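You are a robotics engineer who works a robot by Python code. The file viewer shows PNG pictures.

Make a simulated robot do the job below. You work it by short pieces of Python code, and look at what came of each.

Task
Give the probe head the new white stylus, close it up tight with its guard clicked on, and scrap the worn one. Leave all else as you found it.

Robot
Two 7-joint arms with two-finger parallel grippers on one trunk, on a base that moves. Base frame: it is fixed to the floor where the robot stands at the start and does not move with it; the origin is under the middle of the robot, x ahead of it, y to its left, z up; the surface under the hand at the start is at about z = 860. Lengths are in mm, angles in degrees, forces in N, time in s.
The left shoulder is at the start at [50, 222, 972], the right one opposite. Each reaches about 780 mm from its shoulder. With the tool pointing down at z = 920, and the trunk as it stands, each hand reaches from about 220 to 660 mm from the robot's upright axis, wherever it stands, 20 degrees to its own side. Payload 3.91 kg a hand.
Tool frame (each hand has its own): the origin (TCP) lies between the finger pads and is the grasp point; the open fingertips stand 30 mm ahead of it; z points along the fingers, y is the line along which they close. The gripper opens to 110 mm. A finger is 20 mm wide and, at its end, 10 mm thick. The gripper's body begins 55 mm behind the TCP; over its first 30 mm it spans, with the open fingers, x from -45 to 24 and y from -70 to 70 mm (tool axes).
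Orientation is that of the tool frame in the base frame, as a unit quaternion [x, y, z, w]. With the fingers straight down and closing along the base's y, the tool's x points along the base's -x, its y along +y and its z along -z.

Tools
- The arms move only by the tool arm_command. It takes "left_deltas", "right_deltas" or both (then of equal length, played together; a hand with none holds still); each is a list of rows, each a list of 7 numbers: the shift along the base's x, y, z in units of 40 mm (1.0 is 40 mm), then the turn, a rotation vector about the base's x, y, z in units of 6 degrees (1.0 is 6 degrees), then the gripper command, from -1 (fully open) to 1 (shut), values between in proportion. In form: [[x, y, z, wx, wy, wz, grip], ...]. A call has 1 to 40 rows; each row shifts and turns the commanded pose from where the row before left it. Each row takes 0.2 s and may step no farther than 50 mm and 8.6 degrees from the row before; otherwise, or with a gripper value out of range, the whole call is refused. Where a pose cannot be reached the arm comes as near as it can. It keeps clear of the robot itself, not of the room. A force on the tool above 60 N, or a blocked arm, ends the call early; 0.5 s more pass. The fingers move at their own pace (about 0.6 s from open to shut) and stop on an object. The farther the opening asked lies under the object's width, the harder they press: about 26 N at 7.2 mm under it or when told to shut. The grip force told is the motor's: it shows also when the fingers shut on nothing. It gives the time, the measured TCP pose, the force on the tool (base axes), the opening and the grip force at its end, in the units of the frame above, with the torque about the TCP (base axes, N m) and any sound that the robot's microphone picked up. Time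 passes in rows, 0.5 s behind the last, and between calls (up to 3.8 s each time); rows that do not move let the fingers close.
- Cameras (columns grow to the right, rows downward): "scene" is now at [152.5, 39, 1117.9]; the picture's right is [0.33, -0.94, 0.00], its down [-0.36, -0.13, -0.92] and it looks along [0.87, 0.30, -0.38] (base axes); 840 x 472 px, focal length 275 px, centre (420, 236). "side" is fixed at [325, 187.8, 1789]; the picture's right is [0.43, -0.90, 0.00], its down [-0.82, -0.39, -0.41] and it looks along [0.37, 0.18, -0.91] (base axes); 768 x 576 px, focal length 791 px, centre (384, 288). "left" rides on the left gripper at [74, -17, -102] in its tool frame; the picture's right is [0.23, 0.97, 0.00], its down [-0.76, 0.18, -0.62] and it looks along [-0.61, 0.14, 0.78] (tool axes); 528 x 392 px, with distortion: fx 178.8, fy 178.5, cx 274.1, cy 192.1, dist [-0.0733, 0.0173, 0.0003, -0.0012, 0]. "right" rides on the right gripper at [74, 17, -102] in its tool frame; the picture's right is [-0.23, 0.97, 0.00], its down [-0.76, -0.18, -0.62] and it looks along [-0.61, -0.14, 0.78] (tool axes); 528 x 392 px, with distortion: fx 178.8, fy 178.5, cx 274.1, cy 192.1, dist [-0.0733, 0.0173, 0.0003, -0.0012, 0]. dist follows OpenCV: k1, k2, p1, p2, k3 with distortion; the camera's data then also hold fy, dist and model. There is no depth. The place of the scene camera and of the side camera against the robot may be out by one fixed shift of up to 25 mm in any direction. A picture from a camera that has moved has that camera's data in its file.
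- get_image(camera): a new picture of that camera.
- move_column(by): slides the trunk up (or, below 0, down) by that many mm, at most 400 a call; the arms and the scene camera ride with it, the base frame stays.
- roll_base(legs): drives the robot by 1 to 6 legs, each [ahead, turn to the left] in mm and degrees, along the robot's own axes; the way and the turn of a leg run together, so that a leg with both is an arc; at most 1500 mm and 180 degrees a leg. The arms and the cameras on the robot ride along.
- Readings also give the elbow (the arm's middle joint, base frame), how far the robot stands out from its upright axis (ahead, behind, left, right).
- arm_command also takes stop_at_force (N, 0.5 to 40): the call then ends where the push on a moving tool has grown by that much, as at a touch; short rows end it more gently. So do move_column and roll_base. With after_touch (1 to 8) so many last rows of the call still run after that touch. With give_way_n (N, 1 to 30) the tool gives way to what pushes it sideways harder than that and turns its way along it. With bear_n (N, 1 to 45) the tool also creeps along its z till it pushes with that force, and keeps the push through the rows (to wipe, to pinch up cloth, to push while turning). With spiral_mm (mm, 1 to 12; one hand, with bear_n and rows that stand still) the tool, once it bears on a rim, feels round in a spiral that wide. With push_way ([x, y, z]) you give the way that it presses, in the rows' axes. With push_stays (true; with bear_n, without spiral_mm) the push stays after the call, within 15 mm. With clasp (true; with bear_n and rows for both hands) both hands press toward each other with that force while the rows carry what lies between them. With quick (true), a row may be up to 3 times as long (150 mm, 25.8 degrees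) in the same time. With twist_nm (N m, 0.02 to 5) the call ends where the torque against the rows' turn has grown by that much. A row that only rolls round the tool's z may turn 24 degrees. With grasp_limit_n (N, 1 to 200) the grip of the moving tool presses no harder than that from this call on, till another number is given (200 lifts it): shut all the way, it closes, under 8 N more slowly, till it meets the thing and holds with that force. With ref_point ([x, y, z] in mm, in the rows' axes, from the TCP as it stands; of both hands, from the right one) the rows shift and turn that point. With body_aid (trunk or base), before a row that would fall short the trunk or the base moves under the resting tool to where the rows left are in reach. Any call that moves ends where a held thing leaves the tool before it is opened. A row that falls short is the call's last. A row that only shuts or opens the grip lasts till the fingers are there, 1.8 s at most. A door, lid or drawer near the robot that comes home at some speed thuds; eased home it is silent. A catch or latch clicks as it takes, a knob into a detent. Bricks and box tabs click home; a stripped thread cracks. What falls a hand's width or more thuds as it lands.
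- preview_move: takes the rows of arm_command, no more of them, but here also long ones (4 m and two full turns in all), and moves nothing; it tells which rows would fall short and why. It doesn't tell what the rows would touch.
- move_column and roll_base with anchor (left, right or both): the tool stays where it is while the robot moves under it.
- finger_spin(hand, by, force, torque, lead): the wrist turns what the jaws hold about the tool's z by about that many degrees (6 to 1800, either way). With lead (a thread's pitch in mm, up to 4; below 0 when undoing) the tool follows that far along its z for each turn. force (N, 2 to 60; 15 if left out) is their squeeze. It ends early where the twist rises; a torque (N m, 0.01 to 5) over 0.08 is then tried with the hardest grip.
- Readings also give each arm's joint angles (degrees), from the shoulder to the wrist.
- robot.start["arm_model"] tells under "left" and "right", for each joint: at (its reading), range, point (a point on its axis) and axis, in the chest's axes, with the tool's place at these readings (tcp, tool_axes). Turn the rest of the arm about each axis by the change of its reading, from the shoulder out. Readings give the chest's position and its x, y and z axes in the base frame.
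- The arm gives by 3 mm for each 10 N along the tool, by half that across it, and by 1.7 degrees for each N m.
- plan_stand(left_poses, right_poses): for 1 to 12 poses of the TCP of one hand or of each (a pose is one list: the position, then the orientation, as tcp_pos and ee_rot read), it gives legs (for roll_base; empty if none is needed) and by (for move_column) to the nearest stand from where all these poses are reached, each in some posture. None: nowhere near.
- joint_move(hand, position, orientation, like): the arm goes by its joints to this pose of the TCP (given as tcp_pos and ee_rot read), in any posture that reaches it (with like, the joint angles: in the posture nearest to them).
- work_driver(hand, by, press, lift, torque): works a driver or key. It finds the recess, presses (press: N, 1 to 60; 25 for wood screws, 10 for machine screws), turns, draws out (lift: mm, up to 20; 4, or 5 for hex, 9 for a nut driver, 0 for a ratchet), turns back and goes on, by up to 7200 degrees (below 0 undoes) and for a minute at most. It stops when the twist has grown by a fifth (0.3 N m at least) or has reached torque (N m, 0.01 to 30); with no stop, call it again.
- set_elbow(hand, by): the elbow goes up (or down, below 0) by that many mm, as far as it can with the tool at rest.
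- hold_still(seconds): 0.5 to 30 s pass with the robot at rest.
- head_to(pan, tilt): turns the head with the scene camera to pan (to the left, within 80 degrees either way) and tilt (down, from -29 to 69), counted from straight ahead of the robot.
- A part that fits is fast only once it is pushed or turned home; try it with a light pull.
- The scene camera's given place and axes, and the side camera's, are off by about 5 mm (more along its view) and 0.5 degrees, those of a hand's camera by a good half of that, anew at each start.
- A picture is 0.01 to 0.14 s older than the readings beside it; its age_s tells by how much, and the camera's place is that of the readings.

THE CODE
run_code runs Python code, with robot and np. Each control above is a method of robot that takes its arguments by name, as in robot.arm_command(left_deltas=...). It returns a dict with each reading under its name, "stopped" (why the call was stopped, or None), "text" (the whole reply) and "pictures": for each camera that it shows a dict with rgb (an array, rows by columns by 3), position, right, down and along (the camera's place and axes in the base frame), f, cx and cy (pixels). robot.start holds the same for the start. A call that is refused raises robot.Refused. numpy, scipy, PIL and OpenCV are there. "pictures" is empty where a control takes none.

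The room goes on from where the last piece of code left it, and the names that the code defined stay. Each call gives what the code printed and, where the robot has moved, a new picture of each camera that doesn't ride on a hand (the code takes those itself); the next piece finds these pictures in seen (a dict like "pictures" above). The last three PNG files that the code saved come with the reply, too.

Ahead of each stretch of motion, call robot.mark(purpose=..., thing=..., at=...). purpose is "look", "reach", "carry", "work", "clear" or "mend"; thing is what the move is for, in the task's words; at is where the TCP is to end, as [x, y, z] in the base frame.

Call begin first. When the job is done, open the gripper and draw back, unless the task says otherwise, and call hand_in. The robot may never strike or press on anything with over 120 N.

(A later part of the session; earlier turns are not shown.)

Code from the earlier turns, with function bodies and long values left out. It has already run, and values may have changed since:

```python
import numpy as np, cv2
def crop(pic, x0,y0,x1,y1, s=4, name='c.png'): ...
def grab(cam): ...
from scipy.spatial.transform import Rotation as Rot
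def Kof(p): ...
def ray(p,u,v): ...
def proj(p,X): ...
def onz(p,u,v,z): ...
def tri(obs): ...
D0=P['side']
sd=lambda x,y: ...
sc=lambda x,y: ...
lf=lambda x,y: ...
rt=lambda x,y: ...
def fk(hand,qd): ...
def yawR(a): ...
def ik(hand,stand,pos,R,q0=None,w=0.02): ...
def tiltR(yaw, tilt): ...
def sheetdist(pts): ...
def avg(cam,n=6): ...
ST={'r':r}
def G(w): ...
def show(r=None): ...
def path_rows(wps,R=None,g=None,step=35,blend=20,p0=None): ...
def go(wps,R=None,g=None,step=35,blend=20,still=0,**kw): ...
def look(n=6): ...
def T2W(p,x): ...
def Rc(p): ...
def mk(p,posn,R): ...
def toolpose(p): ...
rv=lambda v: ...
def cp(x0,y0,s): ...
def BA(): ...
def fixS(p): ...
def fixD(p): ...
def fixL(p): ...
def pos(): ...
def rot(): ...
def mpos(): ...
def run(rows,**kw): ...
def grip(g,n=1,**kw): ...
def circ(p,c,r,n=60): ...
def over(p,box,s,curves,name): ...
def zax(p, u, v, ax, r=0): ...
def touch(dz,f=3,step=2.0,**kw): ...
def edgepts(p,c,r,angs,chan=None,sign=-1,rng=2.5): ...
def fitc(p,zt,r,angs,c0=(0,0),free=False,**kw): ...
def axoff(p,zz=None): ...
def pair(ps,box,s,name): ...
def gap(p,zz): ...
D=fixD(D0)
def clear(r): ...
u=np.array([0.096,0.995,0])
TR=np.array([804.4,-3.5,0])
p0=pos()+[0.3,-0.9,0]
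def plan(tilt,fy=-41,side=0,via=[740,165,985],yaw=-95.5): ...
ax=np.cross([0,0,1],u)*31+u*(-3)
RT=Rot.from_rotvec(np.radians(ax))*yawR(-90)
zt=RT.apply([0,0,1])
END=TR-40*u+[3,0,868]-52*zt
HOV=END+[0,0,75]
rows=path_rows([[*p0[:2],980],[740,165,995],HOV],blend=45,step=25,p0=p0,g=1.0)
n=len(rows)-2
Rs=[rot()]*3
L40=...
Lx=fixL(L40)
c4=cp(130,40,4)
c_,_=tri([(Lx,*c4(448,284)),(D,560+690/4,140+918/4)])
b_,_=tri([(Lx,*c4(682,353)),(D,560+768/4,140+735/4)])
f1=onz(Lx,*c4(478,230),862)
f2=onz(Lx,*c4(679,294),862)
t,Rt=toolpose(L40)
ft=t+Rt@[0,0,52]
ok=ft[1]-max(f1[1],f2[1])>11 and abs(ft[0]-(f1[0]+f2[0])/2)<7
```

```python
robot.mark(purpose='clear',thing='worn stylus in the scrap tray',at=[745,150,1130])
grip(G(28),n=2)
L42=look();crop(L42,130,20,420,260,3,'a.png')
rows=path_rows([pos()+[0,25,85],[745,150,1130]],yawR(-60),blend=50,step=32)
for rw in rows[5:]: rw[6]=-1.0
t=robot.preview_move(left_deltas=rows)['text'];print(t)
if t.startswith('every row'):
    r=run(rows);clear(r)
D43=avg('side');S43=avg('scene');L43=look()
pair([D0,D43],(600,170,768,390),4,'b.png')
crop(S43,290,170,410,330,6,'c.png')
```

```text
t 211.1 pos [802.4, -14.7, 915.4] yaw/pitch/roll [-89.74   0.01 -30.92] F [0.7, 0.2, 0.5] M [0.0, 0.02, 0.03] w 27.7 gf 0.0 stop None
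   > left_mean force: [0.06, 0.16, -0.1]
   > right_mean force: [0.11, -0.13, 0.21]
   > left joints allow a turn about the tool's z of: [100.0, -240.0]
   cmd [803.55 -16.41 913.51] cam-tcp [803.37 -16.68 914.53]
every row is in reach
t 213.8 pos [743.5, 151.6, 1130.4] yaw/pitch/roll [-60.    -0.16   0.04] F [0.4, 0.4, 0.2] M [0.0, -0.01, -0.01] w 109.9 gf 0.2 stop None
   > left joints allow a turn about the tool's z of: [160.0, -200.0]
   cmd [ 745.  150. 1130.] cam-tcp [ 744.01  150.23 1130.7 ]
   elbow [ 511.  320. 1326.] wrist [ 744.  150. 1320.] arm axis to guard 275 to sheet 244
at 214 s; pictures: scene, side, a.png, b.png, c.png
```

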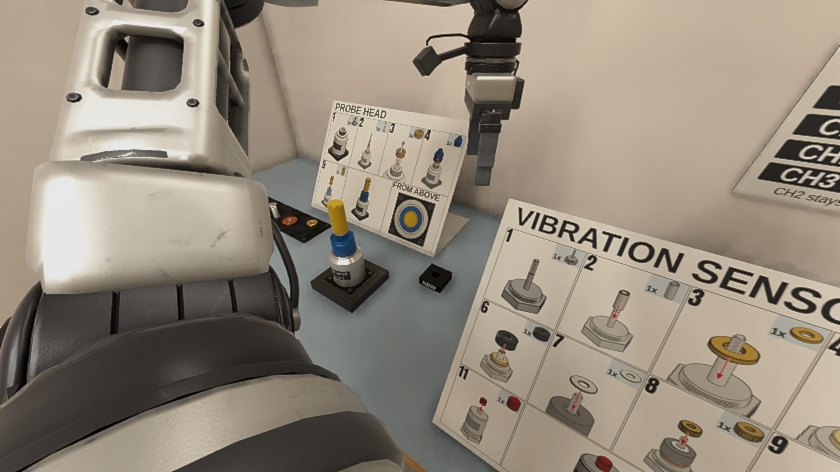

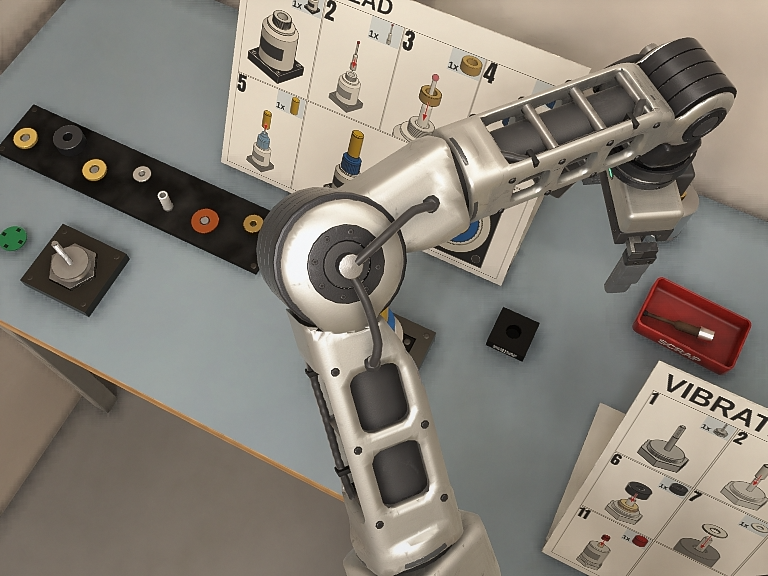

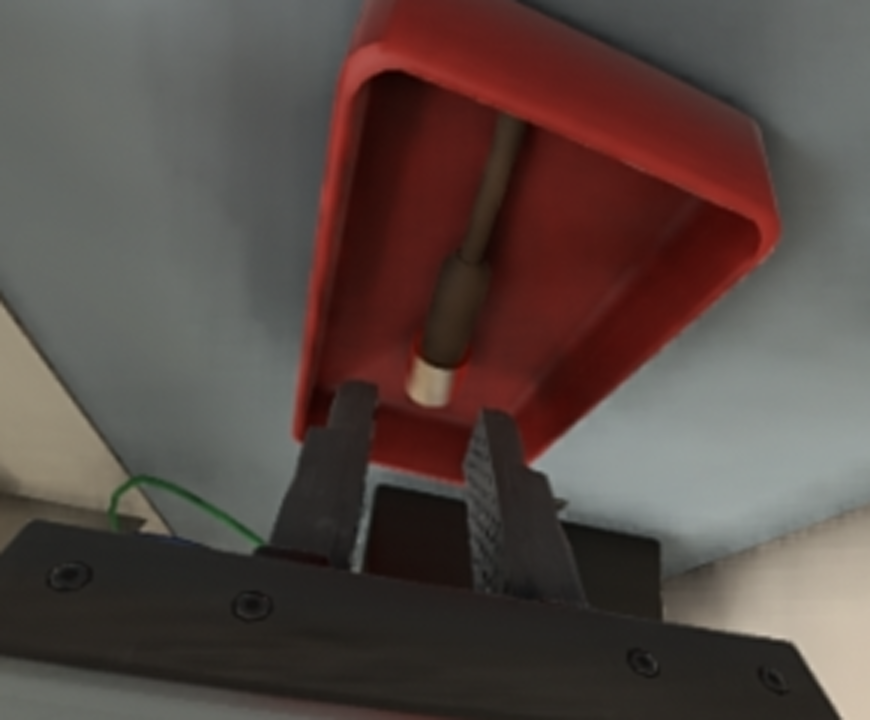

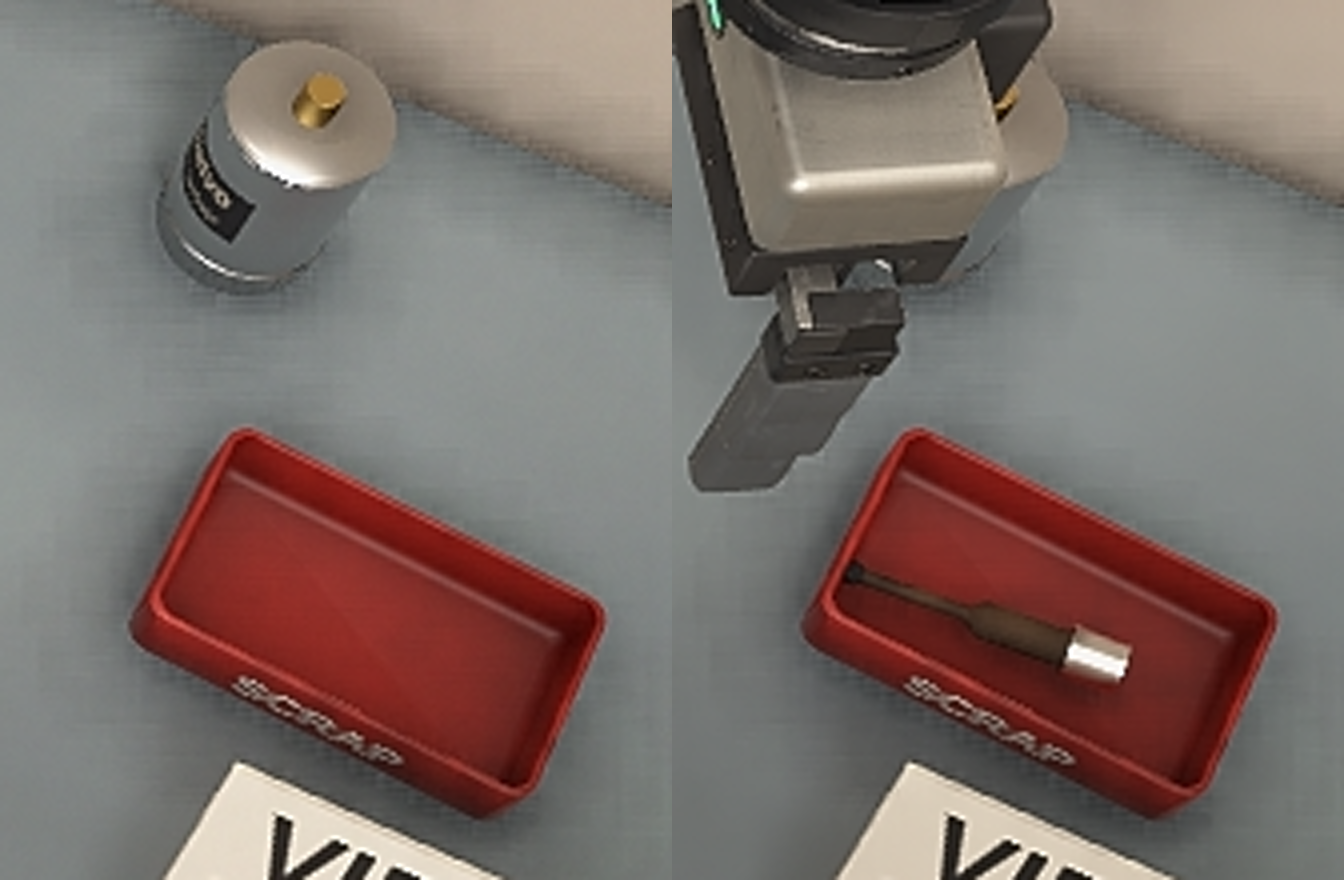

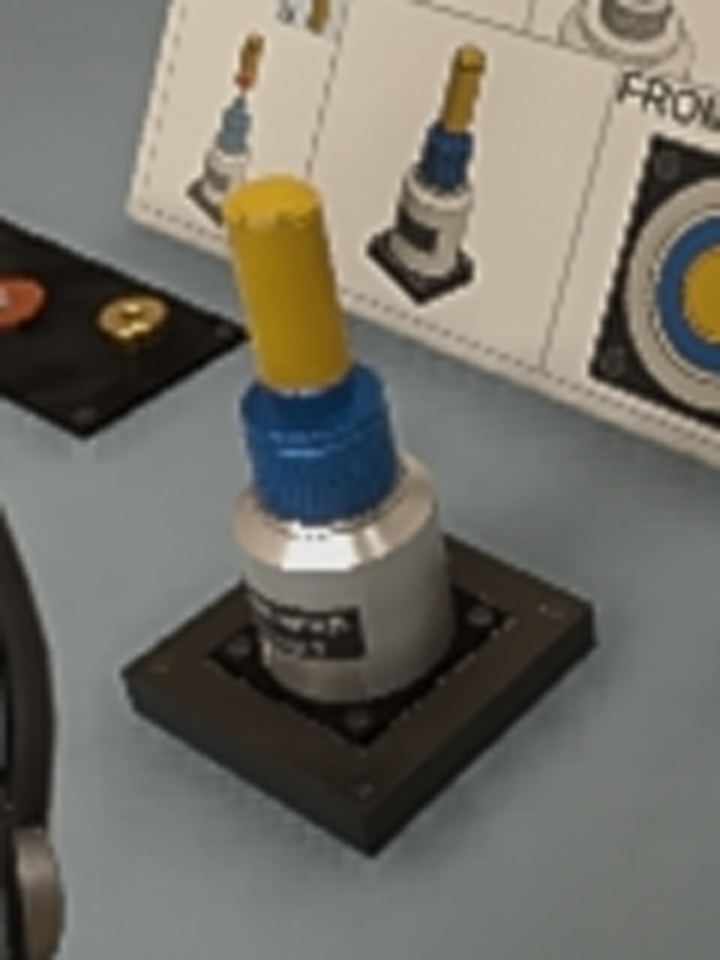

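Request:
hand_in()

```text
Handed in.
```

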